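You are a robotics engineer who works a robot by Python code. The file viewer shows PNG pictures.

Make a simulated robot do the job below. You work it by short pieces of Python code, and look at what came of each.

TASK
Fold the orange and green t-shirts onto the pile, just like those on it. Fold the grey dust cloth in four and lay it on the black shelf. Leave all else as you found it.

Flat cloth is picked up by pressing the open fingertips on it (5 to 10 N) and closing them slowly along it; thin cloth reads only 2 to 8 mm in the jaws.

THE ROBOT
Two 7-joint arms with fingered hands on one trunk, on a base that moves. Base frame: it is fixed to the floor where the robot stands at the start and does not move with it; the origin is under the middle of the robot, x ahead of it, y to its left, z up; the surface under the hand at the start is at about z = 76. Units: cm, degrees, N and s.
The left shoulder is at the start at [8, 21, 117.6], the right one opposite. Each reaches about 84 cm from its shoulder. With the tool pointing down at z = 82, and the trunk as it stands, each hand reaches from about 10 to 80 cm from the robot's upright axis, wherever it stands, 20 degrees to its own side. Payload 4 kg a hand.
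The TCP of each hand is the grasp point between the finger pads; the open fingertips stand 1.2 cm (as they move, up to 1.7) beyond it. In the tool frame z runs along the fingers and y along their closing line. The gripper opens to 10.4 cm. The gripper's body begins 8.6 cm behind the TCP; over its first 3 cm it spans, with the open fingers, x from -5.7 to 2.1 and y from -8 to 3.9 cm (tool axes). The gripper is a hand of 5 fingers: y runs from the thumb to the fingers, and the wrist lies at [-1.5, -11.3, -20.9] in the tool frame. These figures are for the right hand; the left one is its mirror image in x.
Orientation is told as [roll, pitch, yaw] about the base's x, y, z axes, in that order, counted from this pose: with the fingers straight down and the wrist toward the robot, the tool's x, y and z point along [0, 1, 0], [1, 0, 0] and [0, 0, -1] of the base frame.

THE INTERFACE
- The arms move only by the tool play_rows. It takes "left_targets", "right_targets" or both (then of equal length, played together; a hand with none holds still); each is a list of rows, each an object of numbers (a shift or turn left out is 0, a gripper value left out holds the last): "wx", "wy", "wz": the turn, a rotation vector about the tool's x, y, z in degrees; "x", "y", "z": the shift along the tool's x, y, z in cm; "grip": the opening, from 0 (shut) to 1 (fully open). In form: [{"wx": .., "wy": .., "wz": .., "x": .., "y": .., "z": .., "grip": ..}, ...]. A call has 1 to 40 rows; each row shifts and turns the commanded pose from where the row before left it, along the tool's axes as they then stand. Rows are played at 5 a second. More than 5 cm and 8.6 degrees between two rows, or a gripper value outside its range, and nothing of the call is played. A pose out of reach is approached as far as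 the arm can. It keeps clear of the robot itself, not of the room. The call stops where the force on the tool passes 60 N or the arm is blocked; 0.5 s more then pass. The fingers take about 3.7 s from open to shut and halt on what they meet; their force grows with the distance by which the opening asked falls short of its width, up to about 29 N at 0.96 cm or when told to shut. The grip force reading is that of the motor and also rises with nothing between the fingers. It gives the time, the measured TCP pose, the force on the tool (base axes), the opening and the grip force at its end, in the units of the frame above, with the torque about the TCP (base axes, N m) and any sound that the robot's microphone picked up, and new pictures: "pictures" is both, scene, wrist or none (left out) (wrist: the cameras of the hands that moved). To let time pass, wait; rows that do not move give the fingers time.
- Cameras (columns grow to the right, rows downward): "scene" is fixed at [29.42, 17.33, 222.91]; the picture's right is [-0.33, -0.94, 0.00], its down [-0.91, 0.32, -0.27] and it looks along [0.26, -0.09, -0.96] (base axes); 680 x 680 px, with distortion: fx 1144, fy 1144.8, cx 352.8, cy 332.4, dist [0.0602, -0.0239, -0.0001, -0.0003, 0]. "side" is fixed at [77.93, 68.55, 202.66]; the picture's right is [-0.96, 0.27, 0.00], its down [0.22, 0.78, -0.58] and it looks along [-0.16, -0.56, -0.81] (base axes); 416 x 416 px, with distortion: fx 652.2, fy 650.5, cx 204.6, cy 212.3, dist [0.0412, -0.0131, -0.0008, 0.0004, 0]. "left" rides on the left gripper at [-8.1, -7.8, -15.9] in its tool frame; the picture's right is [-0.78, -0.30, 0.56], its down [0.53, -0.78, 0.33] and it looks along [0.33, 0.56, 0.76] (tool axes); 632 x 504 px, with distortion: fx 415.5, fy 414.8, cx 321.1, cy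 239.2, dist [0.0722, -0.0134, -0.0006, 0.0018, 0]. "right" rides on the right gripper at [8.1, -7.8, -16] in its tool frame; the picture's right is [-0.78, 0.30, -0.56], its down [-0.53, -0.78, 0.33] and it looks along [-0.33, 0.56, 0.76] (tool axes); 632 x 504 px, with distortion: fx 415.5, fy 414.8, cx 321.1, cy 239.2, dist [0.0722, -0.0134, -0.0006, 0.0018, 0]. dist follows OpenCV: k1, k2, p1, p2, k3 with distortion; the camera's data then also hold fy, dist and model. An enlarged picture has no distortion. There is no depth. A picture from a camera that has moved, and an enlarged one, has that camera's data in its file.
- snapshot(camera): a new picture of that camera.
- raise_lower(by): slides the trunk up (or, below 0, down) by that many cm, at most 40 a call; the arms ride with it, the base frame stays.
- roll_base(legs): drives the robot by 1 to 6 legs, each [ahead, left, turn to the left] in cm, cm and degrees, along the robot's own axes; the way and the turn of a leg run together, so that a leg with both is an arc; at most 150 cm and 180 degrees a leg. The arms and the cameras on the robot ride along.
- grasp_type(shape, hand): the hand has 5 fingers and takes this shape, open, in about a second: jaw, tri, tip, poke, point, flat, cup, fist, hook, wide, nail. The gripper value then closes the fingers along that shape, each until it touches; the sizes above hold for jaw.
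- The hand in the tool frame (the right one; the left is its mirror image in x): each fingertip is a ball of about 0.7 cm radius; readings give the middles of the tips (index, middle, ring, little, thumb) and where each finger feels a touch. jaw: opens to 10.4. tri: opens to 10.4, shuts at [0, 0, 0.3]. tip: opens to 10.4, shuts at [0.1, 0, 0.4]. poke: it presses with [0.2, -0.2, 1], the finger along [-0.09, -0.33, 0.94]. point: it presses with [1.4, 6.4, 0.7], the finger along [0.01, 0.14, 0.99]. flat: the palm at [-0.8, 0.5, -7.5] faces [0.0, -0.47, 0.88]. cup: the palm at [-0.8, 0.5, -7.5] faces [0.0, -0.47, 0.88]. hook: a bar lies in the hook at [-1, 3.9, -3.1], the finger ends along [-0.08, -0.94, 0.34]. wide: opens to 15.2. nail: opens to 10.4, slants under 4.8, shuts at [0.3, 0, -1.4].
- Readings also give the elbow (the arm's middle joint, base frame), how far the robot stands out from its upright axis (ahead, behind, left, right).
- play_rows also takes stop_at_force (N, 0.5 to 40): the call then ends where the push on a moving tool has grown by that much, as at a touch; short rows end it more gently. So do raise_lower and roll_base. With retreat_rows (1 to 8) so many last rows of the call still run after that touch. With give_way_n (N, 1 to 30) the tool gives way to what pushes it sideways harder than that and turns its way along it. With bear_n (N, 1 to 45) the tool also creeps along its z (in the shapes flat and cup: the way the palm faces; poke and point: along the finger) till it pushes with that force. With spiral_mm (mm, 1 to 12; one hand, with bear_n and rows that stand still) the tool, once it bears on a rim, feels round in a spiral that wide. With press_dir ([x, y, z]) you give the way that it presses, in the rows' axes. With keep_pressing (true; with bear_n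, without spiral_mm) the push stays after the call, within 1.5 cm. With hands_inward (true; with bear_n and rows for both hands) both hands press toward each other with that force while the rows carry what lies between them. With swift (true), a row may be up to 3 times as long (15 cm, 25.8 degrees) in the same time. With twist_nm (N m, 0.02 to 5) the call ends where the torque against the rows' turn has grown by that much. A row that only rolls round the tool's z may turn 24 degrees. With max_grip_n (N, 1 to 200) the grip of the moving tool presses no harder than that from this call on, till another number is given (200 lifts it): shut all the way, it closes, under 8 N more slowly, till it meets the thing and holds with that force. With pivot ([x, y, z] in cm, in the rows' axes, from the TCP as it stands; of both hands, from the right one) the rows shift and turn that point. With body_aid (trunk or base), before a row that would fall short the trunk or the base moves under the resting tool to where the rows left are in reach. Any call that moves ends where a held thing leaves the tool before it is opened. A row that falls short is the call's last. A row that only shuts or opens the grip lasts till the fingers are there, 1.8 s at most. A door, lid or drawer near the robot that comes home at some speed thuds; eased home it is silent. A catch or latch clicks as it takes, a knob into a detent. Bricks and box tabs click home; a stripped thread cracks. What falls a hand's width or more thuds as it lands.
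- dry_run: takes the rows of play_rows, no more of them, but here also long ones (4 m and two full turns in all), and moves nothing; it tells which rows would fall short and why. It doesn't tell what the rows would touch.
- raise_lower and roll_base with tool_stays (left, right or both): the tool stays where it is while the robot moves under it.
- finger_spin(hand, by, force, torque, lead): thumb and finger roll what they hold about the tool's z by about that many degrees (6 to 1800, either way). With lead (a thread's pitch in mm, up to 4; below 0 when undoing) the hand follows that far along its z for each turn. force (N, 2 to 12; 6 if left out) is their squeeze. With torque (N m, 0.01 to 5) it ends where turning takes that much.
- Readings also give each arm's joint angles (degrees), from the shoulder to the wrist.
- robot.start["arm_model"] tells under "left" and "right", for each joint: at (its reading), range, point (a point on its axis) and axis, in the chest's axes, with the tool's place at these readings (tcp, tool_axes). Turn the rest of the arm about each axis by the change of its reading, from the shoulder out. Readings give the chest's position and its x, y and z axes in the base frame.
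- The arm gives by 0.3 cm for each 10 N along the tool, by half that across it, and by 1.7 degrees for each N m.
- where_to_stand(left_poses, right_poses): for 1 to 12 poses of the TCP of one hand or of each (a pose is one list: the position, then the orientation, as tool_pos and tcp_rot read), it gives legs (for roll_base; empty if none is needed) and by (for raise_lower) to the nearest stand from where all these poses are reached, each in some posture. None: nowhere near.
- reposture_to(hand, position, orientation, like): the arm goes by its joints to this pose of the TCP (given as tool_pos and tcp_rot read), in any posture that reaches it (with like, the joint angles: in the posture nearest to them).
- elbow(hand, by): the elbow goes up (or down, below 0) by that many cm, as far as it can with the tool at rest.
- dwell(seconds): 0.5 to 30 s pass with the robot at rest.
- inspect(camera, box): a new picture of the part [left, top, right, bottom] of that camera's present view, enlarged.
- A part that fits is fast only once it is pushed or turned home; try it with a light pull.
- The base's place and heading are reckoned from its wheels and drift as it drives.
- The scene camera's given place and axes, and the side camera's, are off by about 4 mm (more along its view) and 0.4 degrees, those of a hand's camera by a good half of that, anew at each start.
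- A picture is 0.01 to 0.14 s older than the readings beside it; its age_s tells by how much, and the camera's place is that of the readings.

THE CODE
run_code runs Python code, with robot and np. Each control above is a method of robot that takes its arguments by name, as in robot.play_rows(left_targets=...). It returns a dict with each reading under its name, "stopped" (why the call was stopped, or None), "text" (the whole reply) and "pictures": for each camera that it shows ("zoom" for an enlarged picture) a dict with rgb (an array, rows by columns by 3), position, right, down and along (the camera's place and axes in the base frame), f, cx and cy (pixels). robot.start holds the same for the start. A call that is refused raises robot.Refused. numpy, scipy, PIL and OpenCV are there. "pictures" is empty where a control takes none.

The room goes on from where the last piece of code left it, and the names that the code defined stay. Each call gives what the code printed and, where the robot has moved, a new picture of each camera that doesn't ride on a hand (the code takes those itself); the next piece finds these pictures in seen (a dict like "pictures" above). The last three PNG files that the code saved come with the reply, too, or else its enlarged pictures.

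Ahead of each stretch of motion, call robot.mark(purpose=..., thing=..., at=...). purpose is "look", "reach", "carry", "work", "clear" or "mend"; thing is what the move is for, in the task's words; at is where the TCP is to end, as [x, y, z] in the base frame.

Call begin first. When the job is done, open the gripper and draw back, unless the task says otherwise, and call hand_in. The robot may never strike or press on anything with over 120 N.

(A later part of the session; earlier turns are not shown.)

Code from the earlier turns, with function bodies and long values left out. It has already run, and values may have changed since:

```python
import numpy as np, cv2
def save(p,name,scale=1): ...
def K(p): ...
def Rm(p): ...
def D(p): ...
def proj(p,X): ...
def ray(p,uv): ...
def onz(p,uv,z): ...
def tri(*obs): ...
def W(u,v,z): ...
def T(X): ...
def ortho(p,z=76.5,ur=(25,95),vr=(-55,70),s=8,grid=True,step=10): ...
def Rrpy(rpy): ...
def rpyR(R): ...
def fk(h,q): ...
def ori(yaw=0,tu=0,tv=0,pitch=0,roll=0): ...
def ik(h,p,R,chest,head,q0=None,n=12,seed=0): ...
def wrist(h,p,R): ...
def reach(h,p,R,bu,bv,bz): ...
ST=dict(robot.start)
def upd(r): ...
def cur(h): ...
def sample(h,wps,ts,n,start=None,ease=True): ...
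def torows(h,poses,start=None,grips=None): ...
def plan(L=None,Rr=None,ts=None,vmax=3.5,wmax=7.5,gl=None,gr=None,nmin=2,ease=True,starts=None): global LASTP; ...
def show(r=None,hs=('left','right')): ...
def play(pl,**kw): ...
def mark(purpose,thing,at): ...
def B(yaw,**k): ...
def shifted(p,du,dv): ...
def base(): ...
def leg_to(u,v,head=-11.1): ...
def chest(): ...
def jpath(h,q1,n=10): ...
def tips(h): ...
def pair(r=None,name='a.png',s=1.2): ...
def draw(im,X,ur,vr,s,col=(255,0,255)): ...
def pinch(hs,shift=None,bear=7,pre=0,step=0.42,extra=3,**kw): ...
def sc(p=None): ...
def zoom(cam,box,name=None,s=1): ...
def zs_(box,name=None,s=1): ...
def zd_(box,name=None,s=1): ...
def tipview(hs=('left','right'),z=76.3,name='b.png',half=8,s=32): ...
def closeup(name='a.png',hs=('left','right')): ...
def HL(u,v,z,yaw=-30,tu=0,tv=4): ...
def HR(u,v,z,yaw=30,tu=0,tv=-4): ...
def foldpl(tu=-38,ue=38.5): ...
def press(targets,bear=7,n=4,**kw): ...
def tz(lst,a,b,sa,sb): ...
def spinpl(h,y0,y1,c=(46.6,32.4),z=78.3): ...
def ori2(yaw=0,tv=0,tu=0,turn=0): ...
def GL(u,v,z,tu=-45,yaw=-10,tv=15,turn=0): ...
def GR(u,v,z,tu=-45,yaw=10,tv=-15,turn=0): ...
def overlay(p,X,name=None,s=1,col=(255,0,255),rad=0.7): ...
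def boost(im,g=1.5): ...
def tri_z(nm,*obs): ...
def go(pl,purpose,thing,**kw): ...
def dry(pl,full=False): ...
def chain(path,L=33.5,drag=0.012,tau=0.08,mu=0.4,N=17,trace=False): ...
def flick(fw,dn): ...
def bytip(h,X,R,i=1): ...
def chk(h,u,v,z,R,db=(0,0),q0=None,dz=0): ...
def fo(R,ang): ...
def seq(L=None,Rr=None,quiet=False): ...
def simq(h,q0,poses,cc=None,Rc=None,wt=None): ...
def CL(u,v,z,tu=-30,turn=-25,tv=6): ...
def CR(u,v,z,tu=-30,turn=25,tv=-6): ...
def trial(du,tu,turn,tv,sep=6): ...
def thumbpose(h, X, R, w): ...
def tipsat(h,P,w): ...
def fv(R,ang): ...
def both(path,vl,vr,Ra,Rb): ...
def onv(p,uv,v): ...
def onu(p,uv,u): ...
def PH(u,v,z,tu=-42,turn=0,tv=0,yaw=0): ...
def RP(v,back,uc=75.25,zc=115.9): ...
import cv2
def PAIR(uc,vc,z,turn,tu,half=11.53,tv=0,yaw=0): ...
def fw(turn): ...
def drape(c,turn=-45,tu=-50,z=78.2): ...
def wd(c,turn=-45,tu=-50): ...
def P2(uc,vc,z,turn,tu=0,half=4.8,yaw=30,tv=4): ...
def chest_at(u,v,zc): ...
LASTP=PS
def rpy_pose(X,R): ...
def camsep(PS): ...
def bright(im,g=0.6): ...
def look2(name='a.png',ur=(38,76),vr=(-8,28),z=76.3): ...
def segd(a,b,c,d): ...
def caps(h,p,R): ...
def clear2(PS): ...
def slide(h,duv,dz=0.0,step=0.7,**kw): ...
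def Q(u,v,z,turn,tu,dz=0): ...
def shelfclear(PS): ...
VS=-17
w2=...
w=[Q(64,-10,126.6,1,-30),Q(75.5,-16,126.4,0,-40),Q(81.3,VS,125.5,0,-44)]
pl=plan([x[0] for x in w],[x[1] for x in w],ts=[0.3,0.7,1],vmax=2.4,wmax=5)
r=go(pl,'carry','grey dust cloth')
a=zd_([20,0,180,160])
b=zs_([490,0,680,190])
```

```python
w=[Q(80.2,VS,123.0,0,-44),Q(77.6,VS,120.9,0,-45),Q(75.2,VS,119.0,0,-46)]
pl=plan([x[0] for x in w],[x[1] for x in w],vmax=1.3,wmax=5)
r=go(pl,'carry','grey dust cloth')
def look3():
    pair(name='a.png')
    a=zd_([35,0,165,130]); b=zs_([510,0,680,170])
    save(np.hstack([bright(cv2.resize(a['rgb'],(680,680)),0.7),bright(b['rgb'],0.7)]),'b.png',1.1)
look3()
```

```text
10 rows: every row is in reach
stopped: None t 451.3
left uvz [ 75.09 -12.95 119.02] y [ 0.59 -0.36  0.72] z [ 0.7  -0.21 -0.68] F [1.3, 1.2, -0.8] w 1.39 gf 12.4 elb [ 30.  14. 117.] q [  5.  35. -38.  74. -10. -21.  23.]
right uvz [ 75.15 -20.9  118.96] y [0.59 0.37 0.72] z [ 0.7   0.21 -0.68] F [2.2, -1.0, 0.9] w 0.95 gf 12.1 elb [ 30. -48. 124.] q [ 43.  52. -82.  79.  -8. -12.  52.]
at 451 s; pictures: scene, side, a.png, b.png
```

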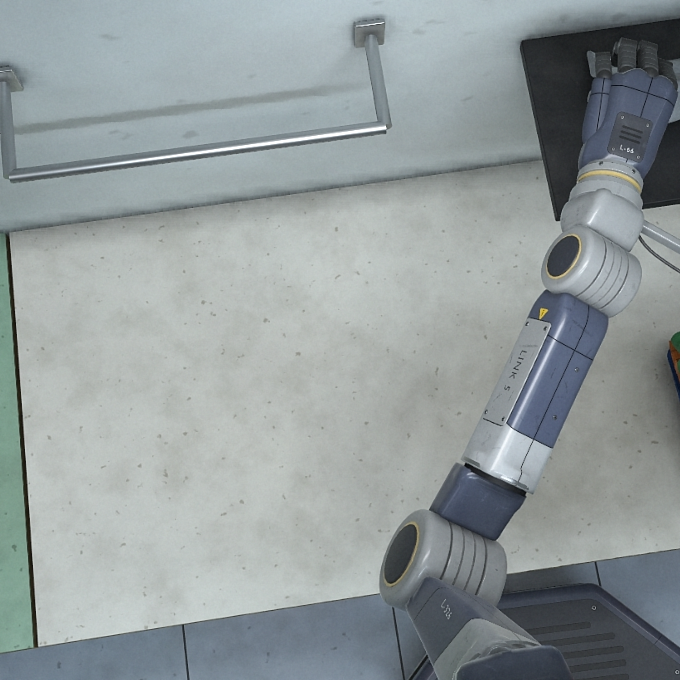

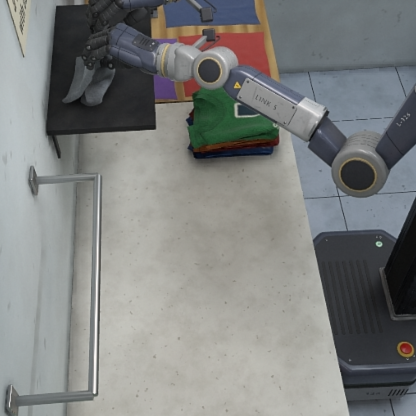

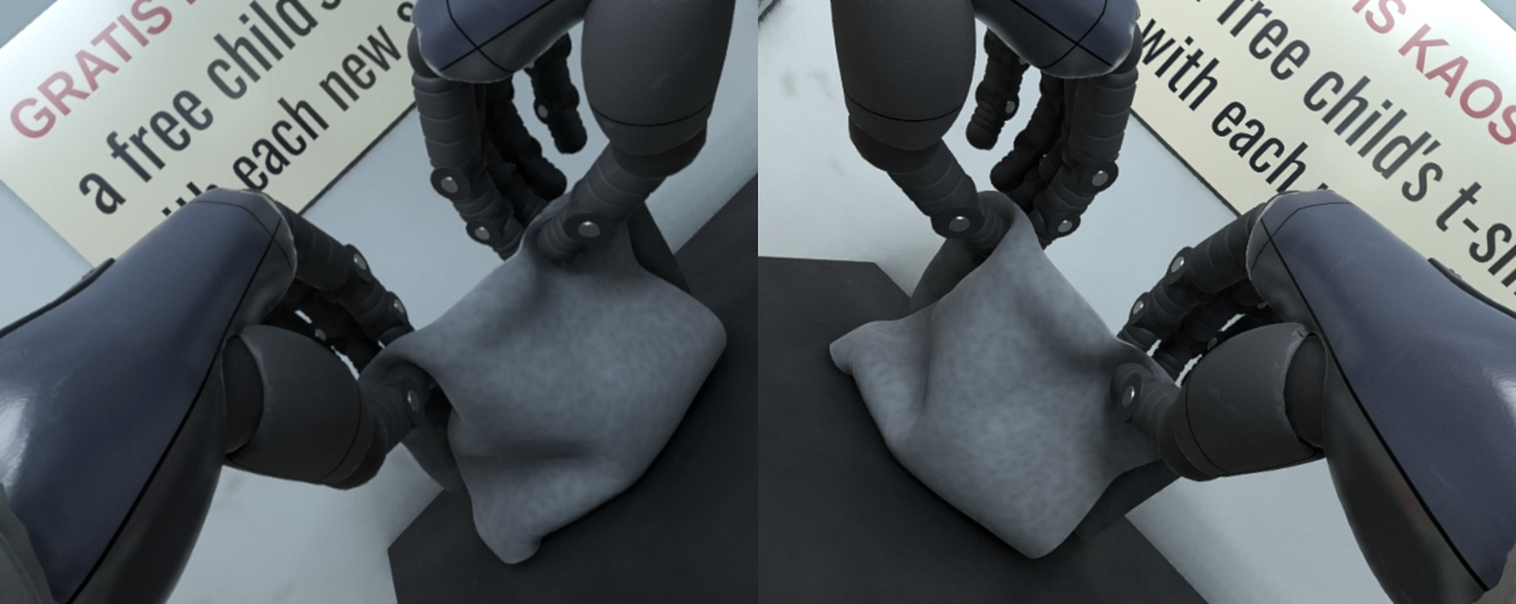

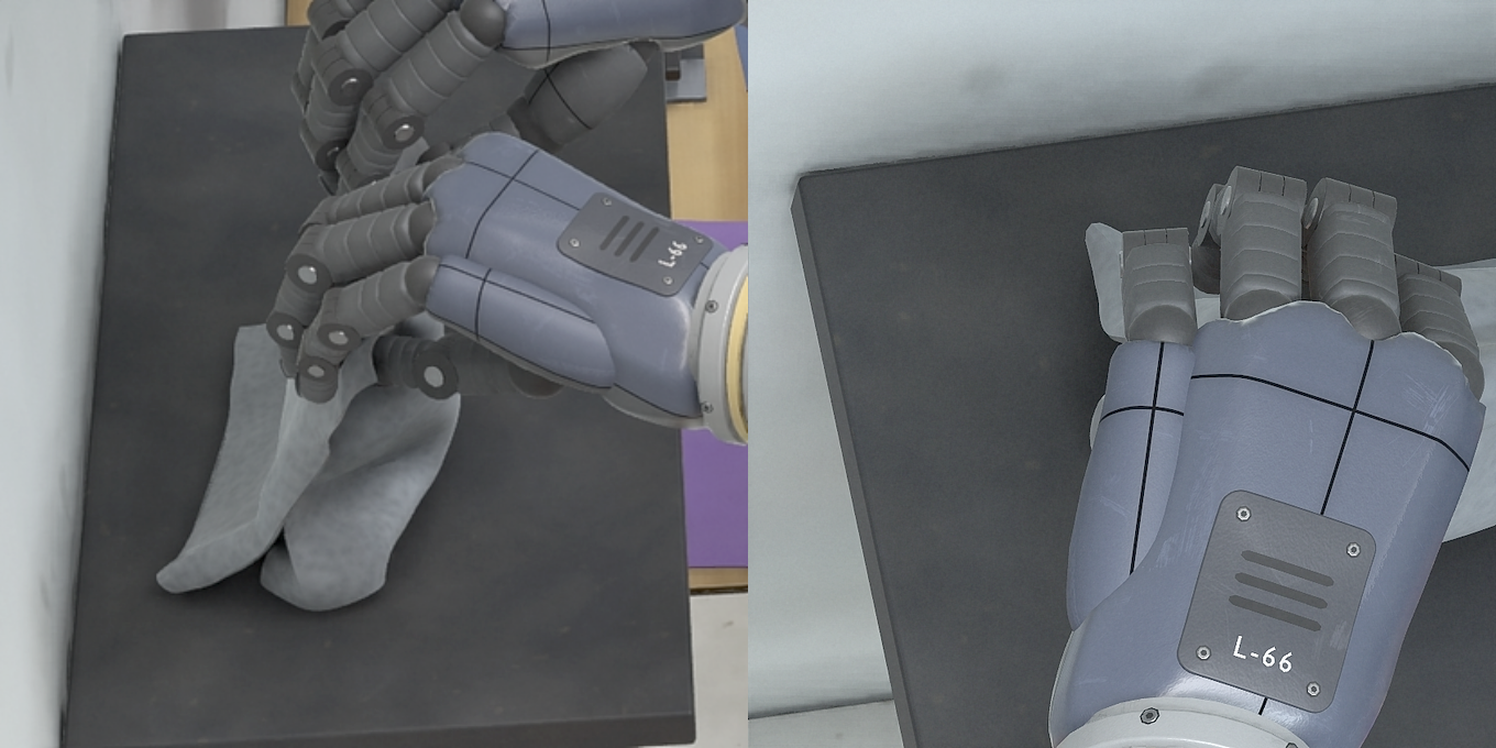

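```python
w=[Q(71.8,VS,116.8,0,-47),Q(68.6,VS,114.4,0,-49)]
pl=plan([x[0] for x in w],[x[1] for x in w],vmax=1.3,wmax=5)
r=go(pl,'carry','grey dust cloth')
look3()
def look4(name='c.png',z=110.8):
    pd=zd_([35,0,165,140]); ps=zs_([510,0,680,230])
    save(np.hstack([bright(ortho(p,z,(60,88),(-32,-4),26,step=2),0.75) for p in (ps,pd)]),name)
look4()
```

```text
8 rows: every row is in reach
stopped: None t 454.0
left uvz [ 68.59 -13.   114.4 ] y [ 0.55 -0.37  0.75] z [ 0.74 -0.21 -0.64] F [2.9, -1.2, -1.5] w 1.39 gf 12.1 elb [ 22.  12. 114.] q [  1.  18. -30.  82. -27. -13.  26.]
right uvz [ 68.68 -20.97 114.36] y [0.55 0.37 0.75] z [ 0.74  0.21 -0.64] F [3.9, 0.8, 1.1] w 0.95 gf 12.5 elb [ 21. -45. 118.] q [ 56.  33. -85.  87. -20.  -6.  44.]
at 454 s; pictures: scene, side, a.png, b.png, c.png
```

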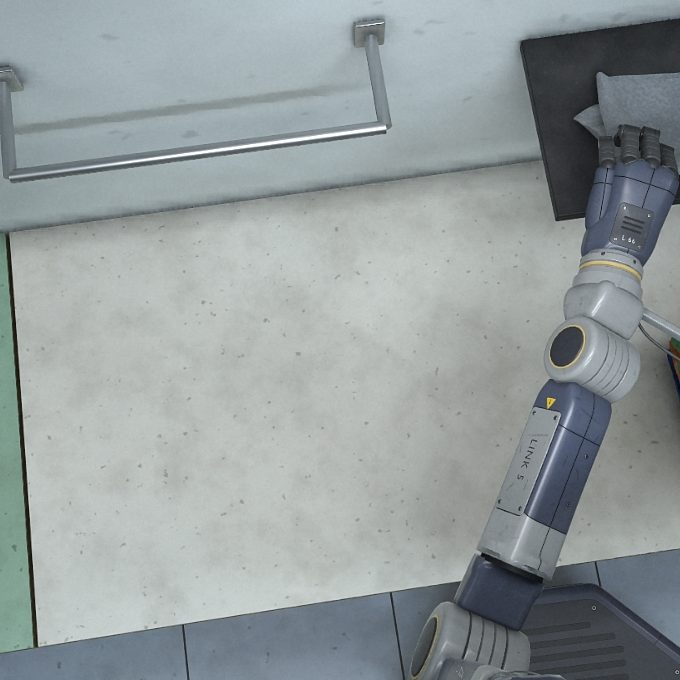

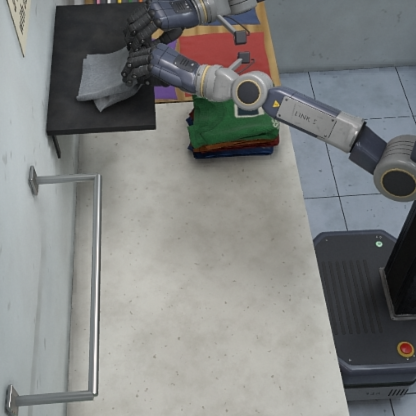

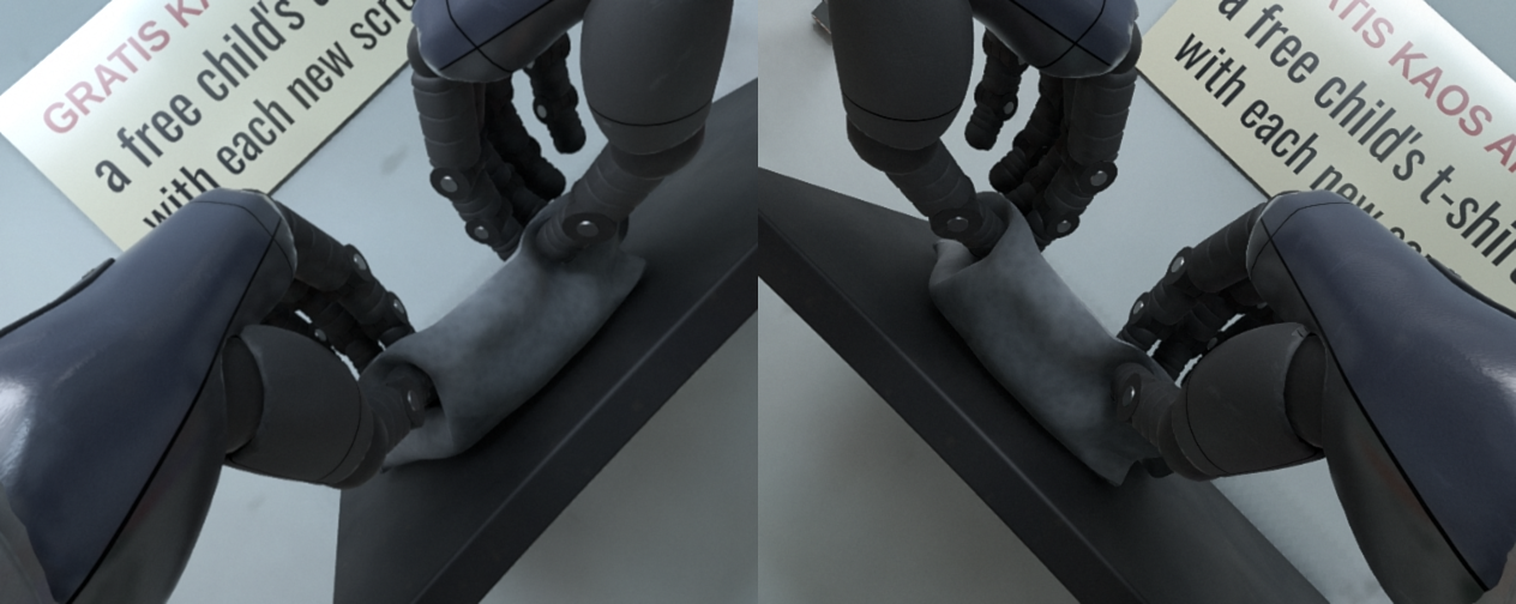

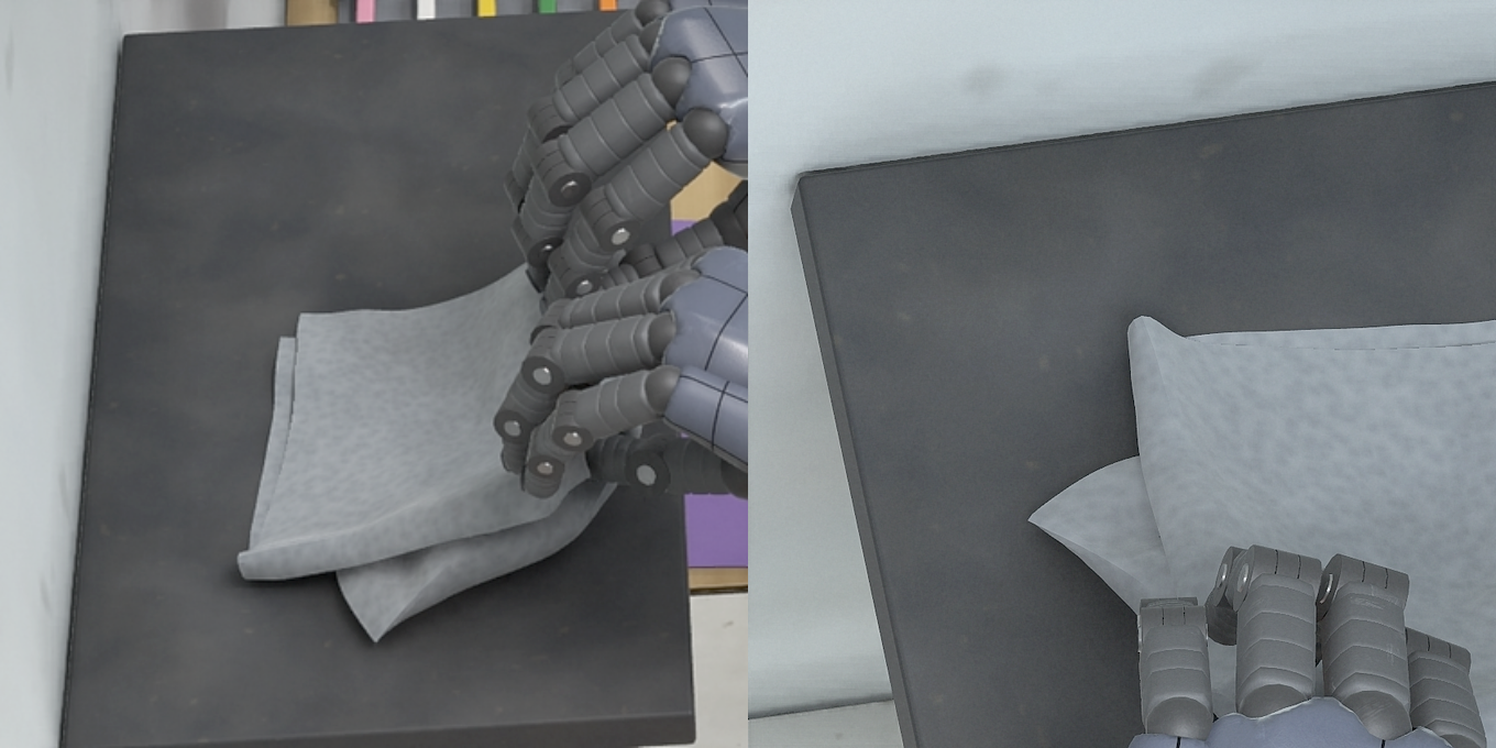

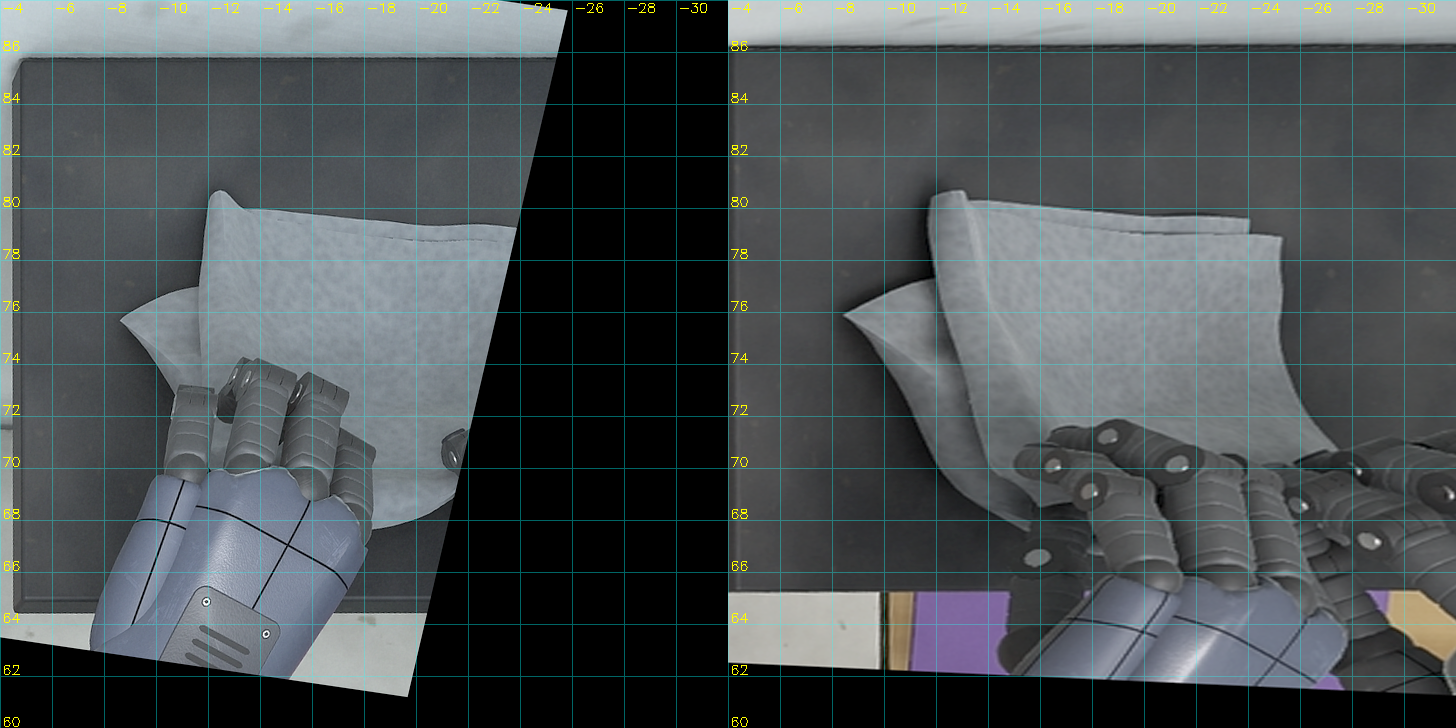

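```python
w=[Q(65.8,VS+0.7,112.9,5,-52)]
pl=plan([x[0] for x in w],[x[1] for x in w],vmax=0.9,wmax=4)
r=go(pl,'carry','grey dust cloth')
look3(); look4()
```

```text
5 rows: every row is in reach
stopped: None t 455.4
left uvz [ 65.42 -12.37 112.98] y [ 0.54 -0.33  0.78] z [ 0.79 -0.14 -0.6 ] F [2.4, -1.3, -0.8] w 1.39 gf 11.6 elb [ 17.  11. 113.] q [-20.   9.  -9.  85. -67. -12.  58.]
right uvz [ 66.09 -20.26 112.94] y [0.47 0.41 0.78] z [ 0.75  0.27 -0.6 ] F [3.8, -0.9, 1.5] w 0.95 gf 12.3 elb [ 18. -45. 117.] q [ 64.  30. -91.  87. -22.   4.  41.]
at 455 s; pictures: scene, side, a.png, b.png, c.png
```

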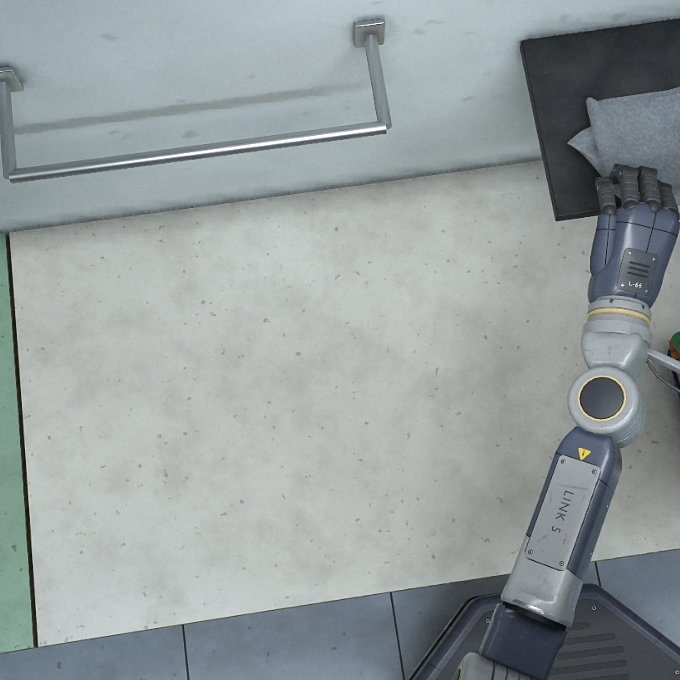

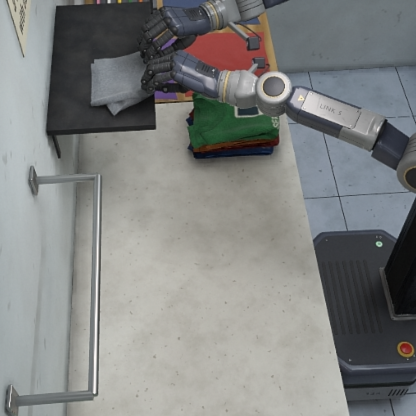

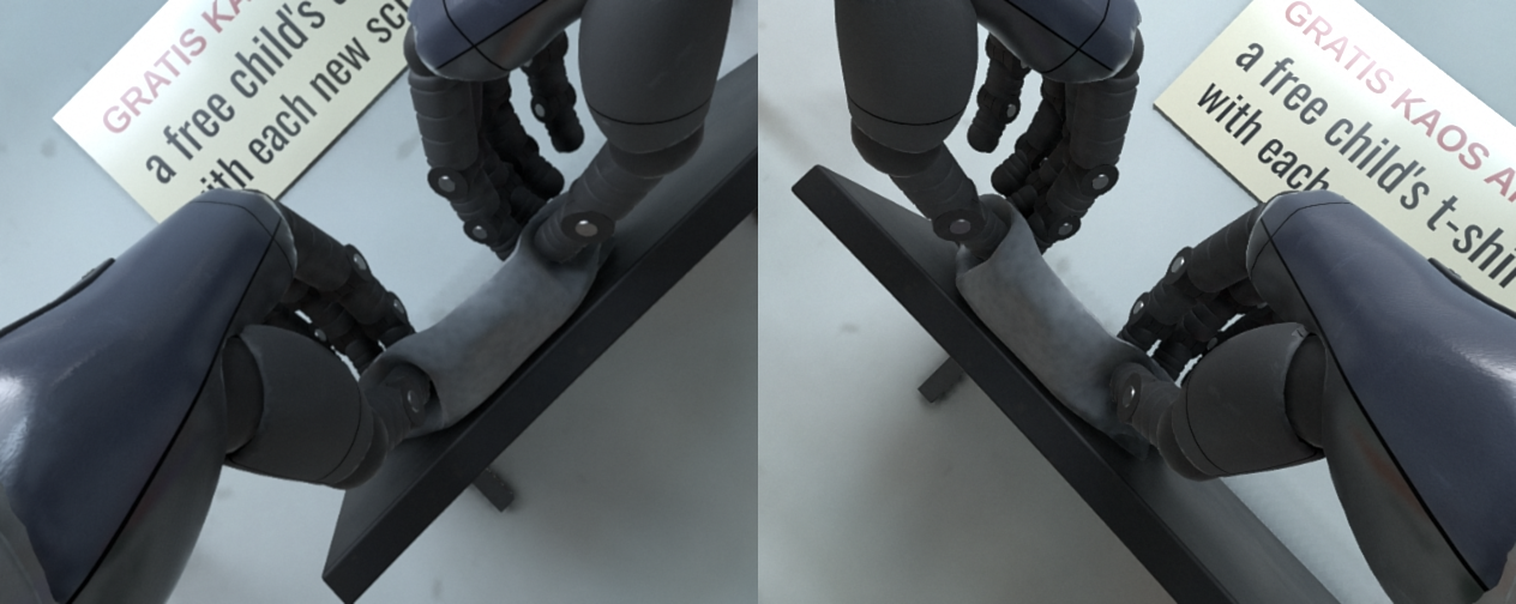

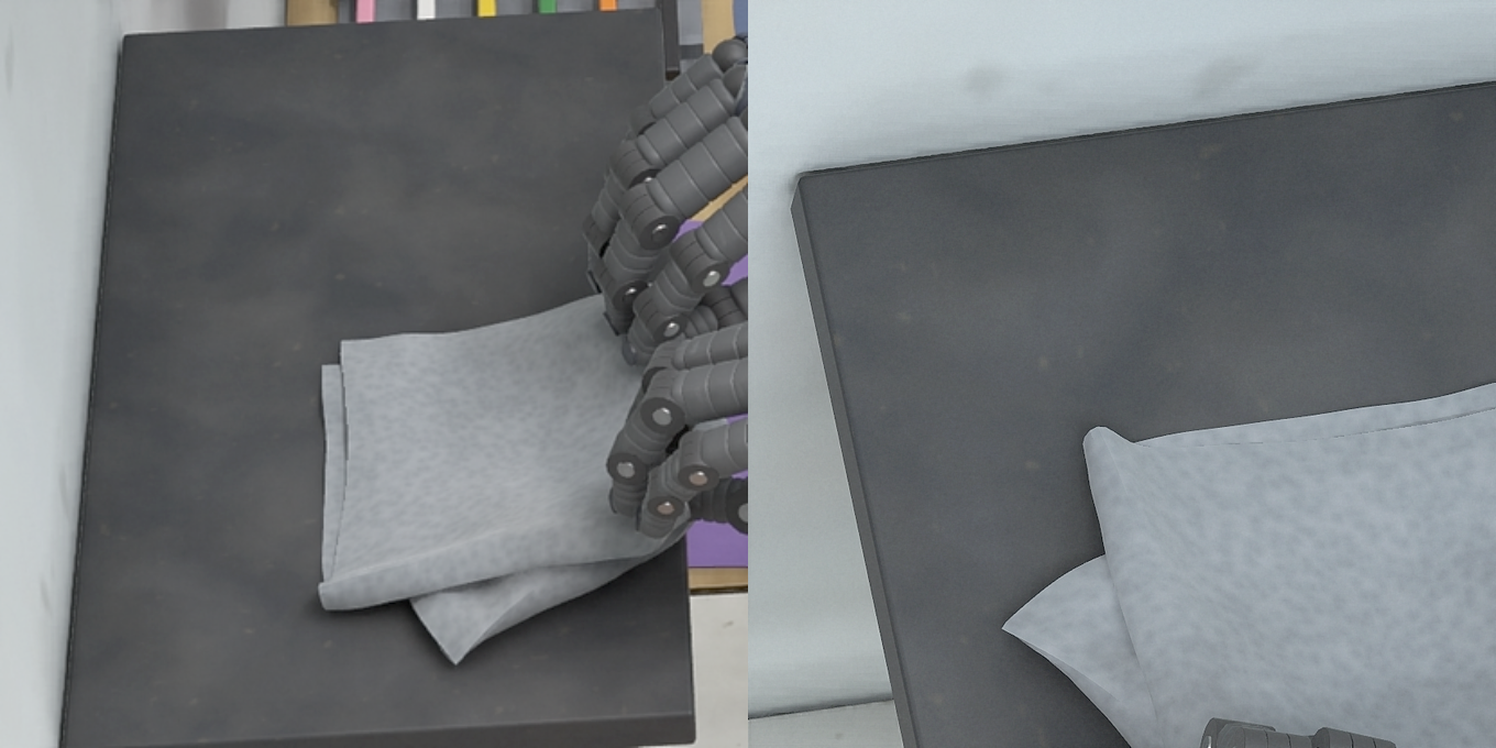

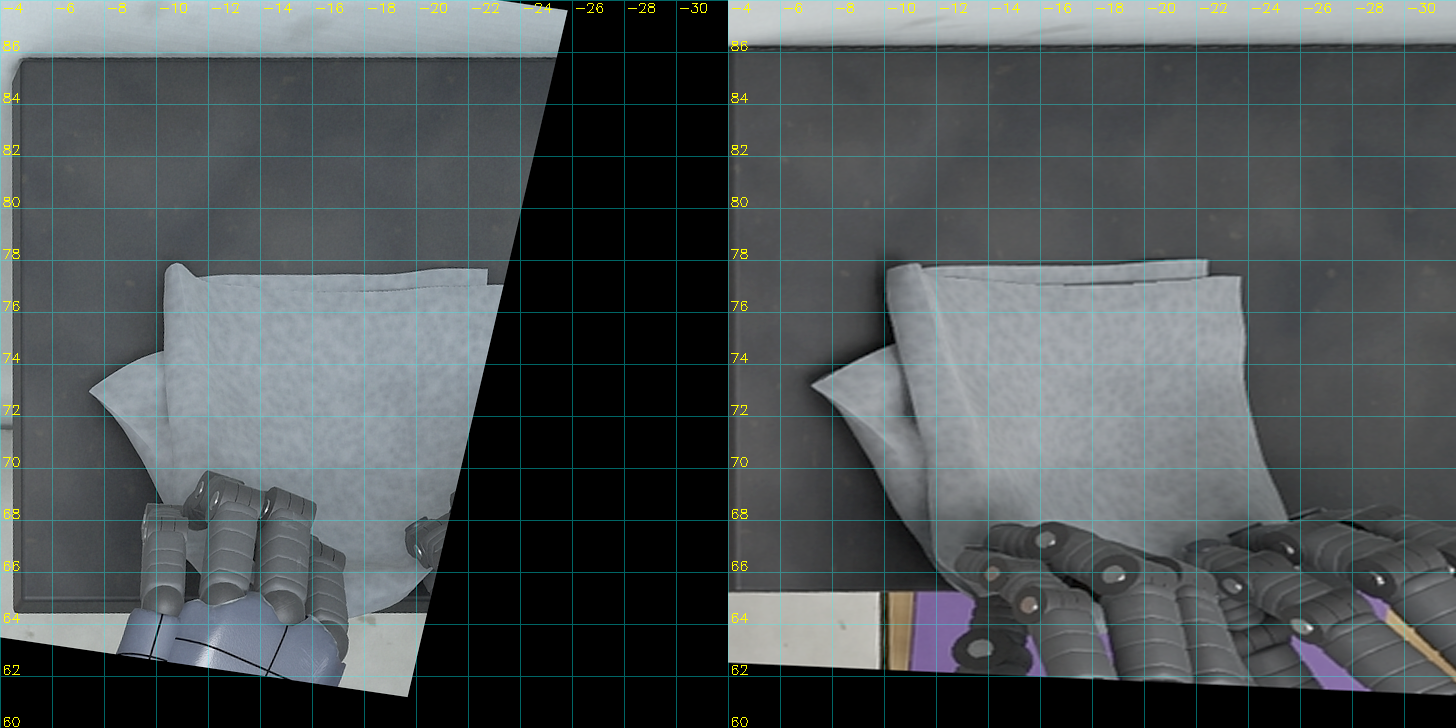

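```python
a=zoom('left',[270,240,430,400]); b=zoom('right',[80,130,240,290])
save(np.hstack([bright(a['rgb'],0.45),bright(b['rgb'],0.45)]),'a.png',1.25)
a=zoom('left',[400,120,560,280]); b=zoom('right',[230,250,390,410])
save(np.hstack([bright(a['rgb'],0.45),bright(b['rgb'],0.45)]),'b.png',1.25)
a=zd_([95,55,175,125]); save(bright(a['rgb'],0.6),'c.png',2)
for h in ('left','right'): print(ST[h+'_fingertips'], r.get(h+'_touch'))
```

```text
[[-0.41, 1.18, 0.4], [1.09, 1.2, 0.33], [2.81, 1.73, -0.08], [4.25, 1.14, -1.29], [-0.17, -0.31, -0.18]] None
[[0.66, 1.26, 0.48], [-1.08, 1.0, 0.33], [-2.73, 1.11, -0.02], [-4.34, 0.88, -1.18], [0.21, -0.32, 0.01]] None
at 455 s; pictures: a.png, b.png, c.png
```

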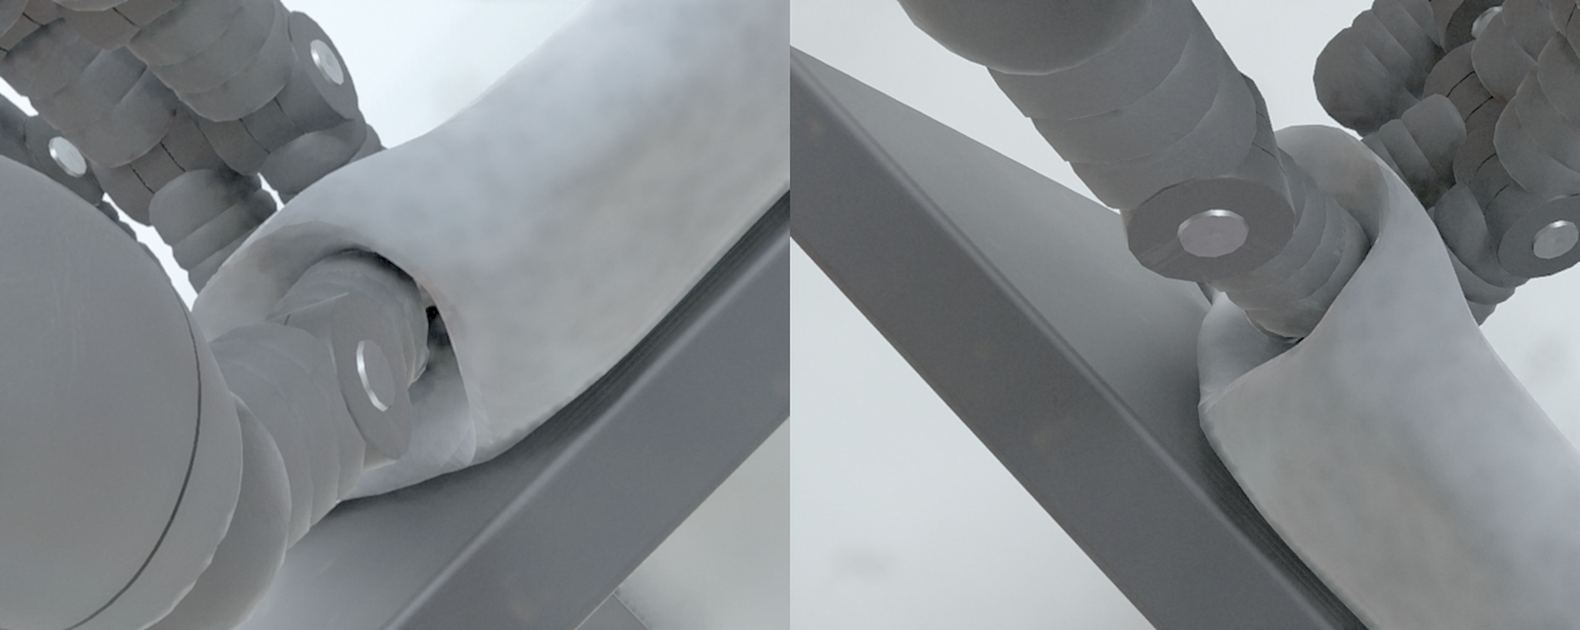

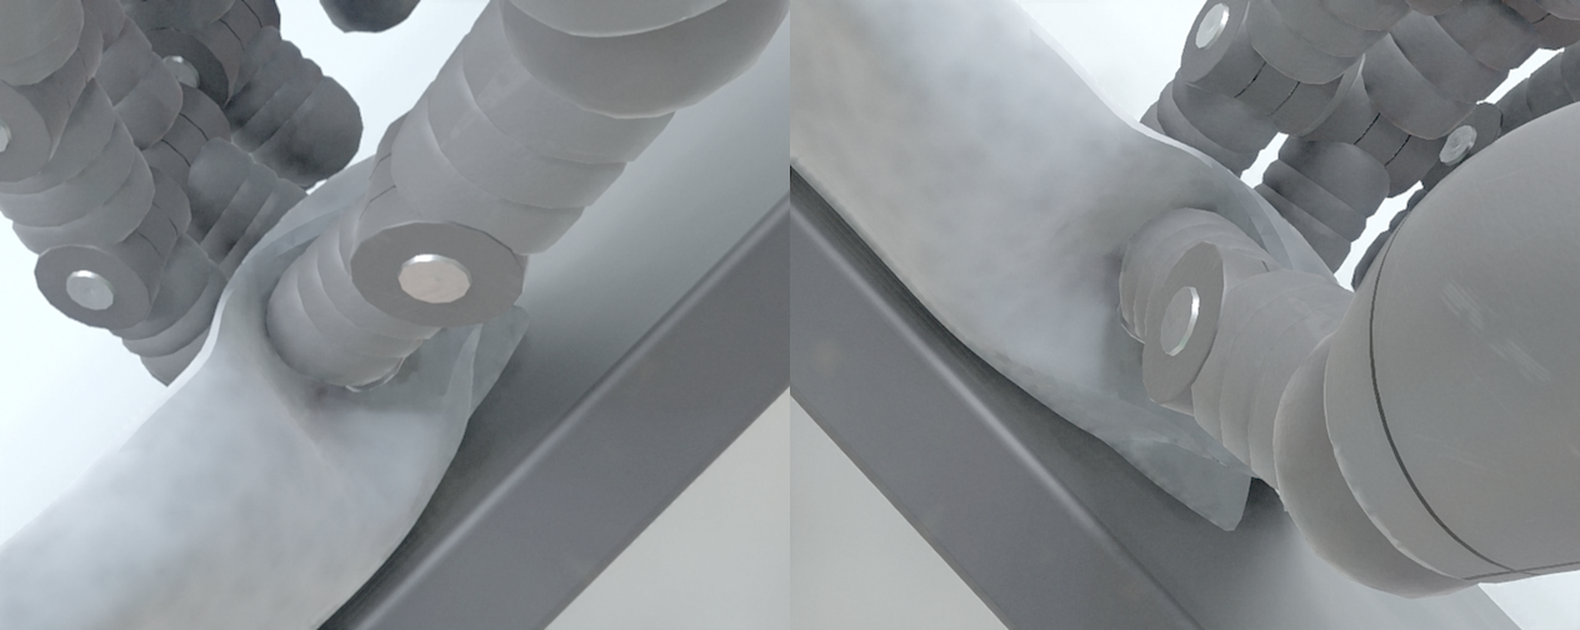

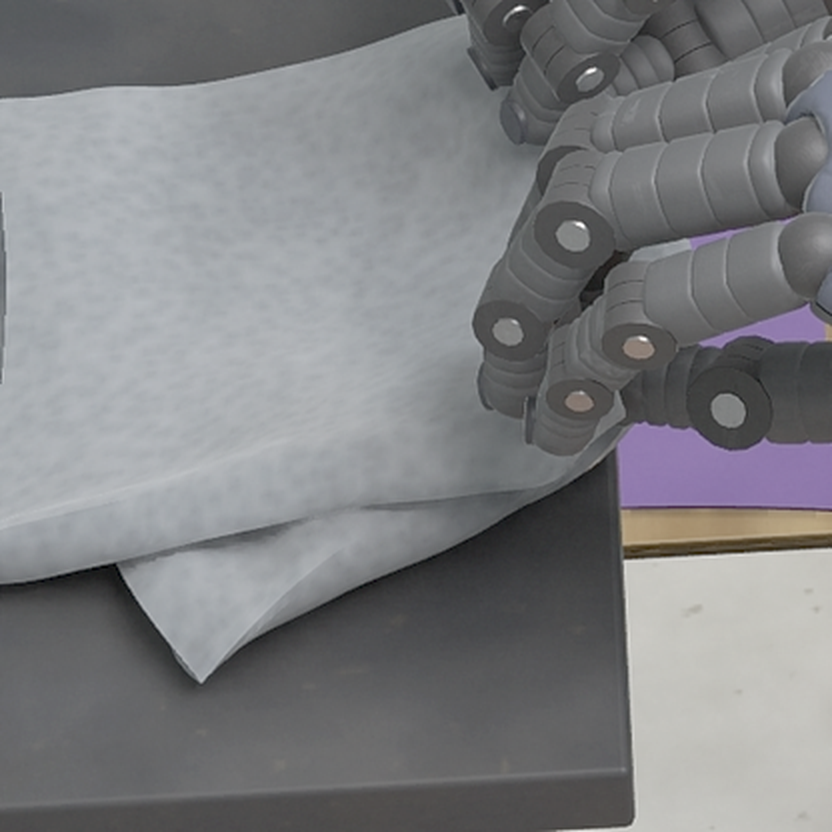

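```python
L0=cur('left'); p0=T(L0[0])
RD=ori2(-17,2,-3,0)
wl=[(W(p0[0]-0.1,p0[1]+0.5,p0[2]+0.1),L0[1]),(W(p0[0]-3.2,p0[1]+2.0,p0[2]+0.2),L0[1]),(W(62.5,-7,117),ori2(-20,9,-40,3)),(W(69,-7,119),ori2(-18,4,-18,0)),(W(74.5,-9.4,115.5),RD)]
pl=plan(wl,None,ts=[0.14,0.3,0.5,0.74,1],vmax=2.2,wmax=6,gl={0:0.27,0.5:0.38})
print([round(float(clear2({'left':[a],'right':[cur('right')]})),1) for a in LASTP['left']])
print([round(float(shelfclear({'left':[a]})),1) for a in LASTP['left']])
r=dry(pl)
```

```text
[1.6, 1.7, 1.9, 2.1, 2.7, 3.6, 4.5, 5.9, 7.9, 9.5, 9.6, 9.8, 10.0, 10.2, 10.2, 9.9, 9.6, 9.2, 8.9, 8.7]
[-0.1, -0.1, -0.1, 0.0, 0.8, 2.2, 2.4, 3.3, 4.4, 5.2, 5.5, 5.7, 6.2, 6.5, 6.4, 6.0, 5.2, 4.4, 3.6, 2.8]
20 rows: every row is in reach
at 455 s; pictures: scene, side
```

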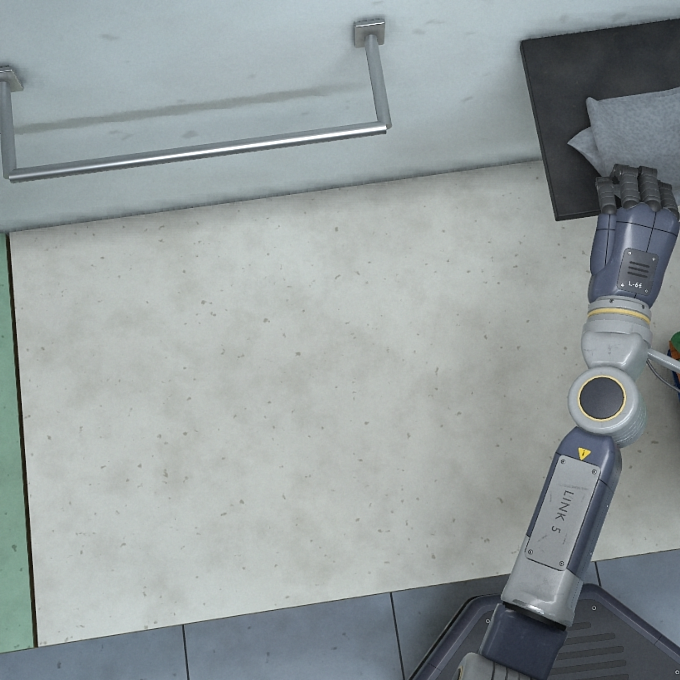

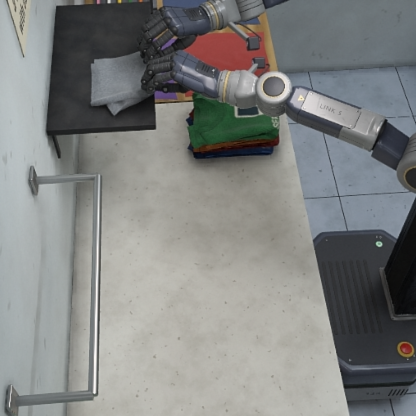

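```python
PSall=LASTP['left']; rows=pl['left_targets']
mark('mend','grey dust cloth',PSall[-1][0])
r=play({'left_targets':rows[:11]})
look3(); look4()
```

```text
stopped: None t 458.9
left uvz [ 63.6   -6.94 117.68] y [ 0.77 -0.3   0.56] z [ 0.56 -0.11 -0.82] F [0.3, 0.4, -1.2] w 3.89 gf 0.1 elb [ 20.  11. 113.] q [-10.  14. -11. 104.  -6. -45.   4.]
at 459 s; pictures: scene, side, a.png, b.png, c.png
```

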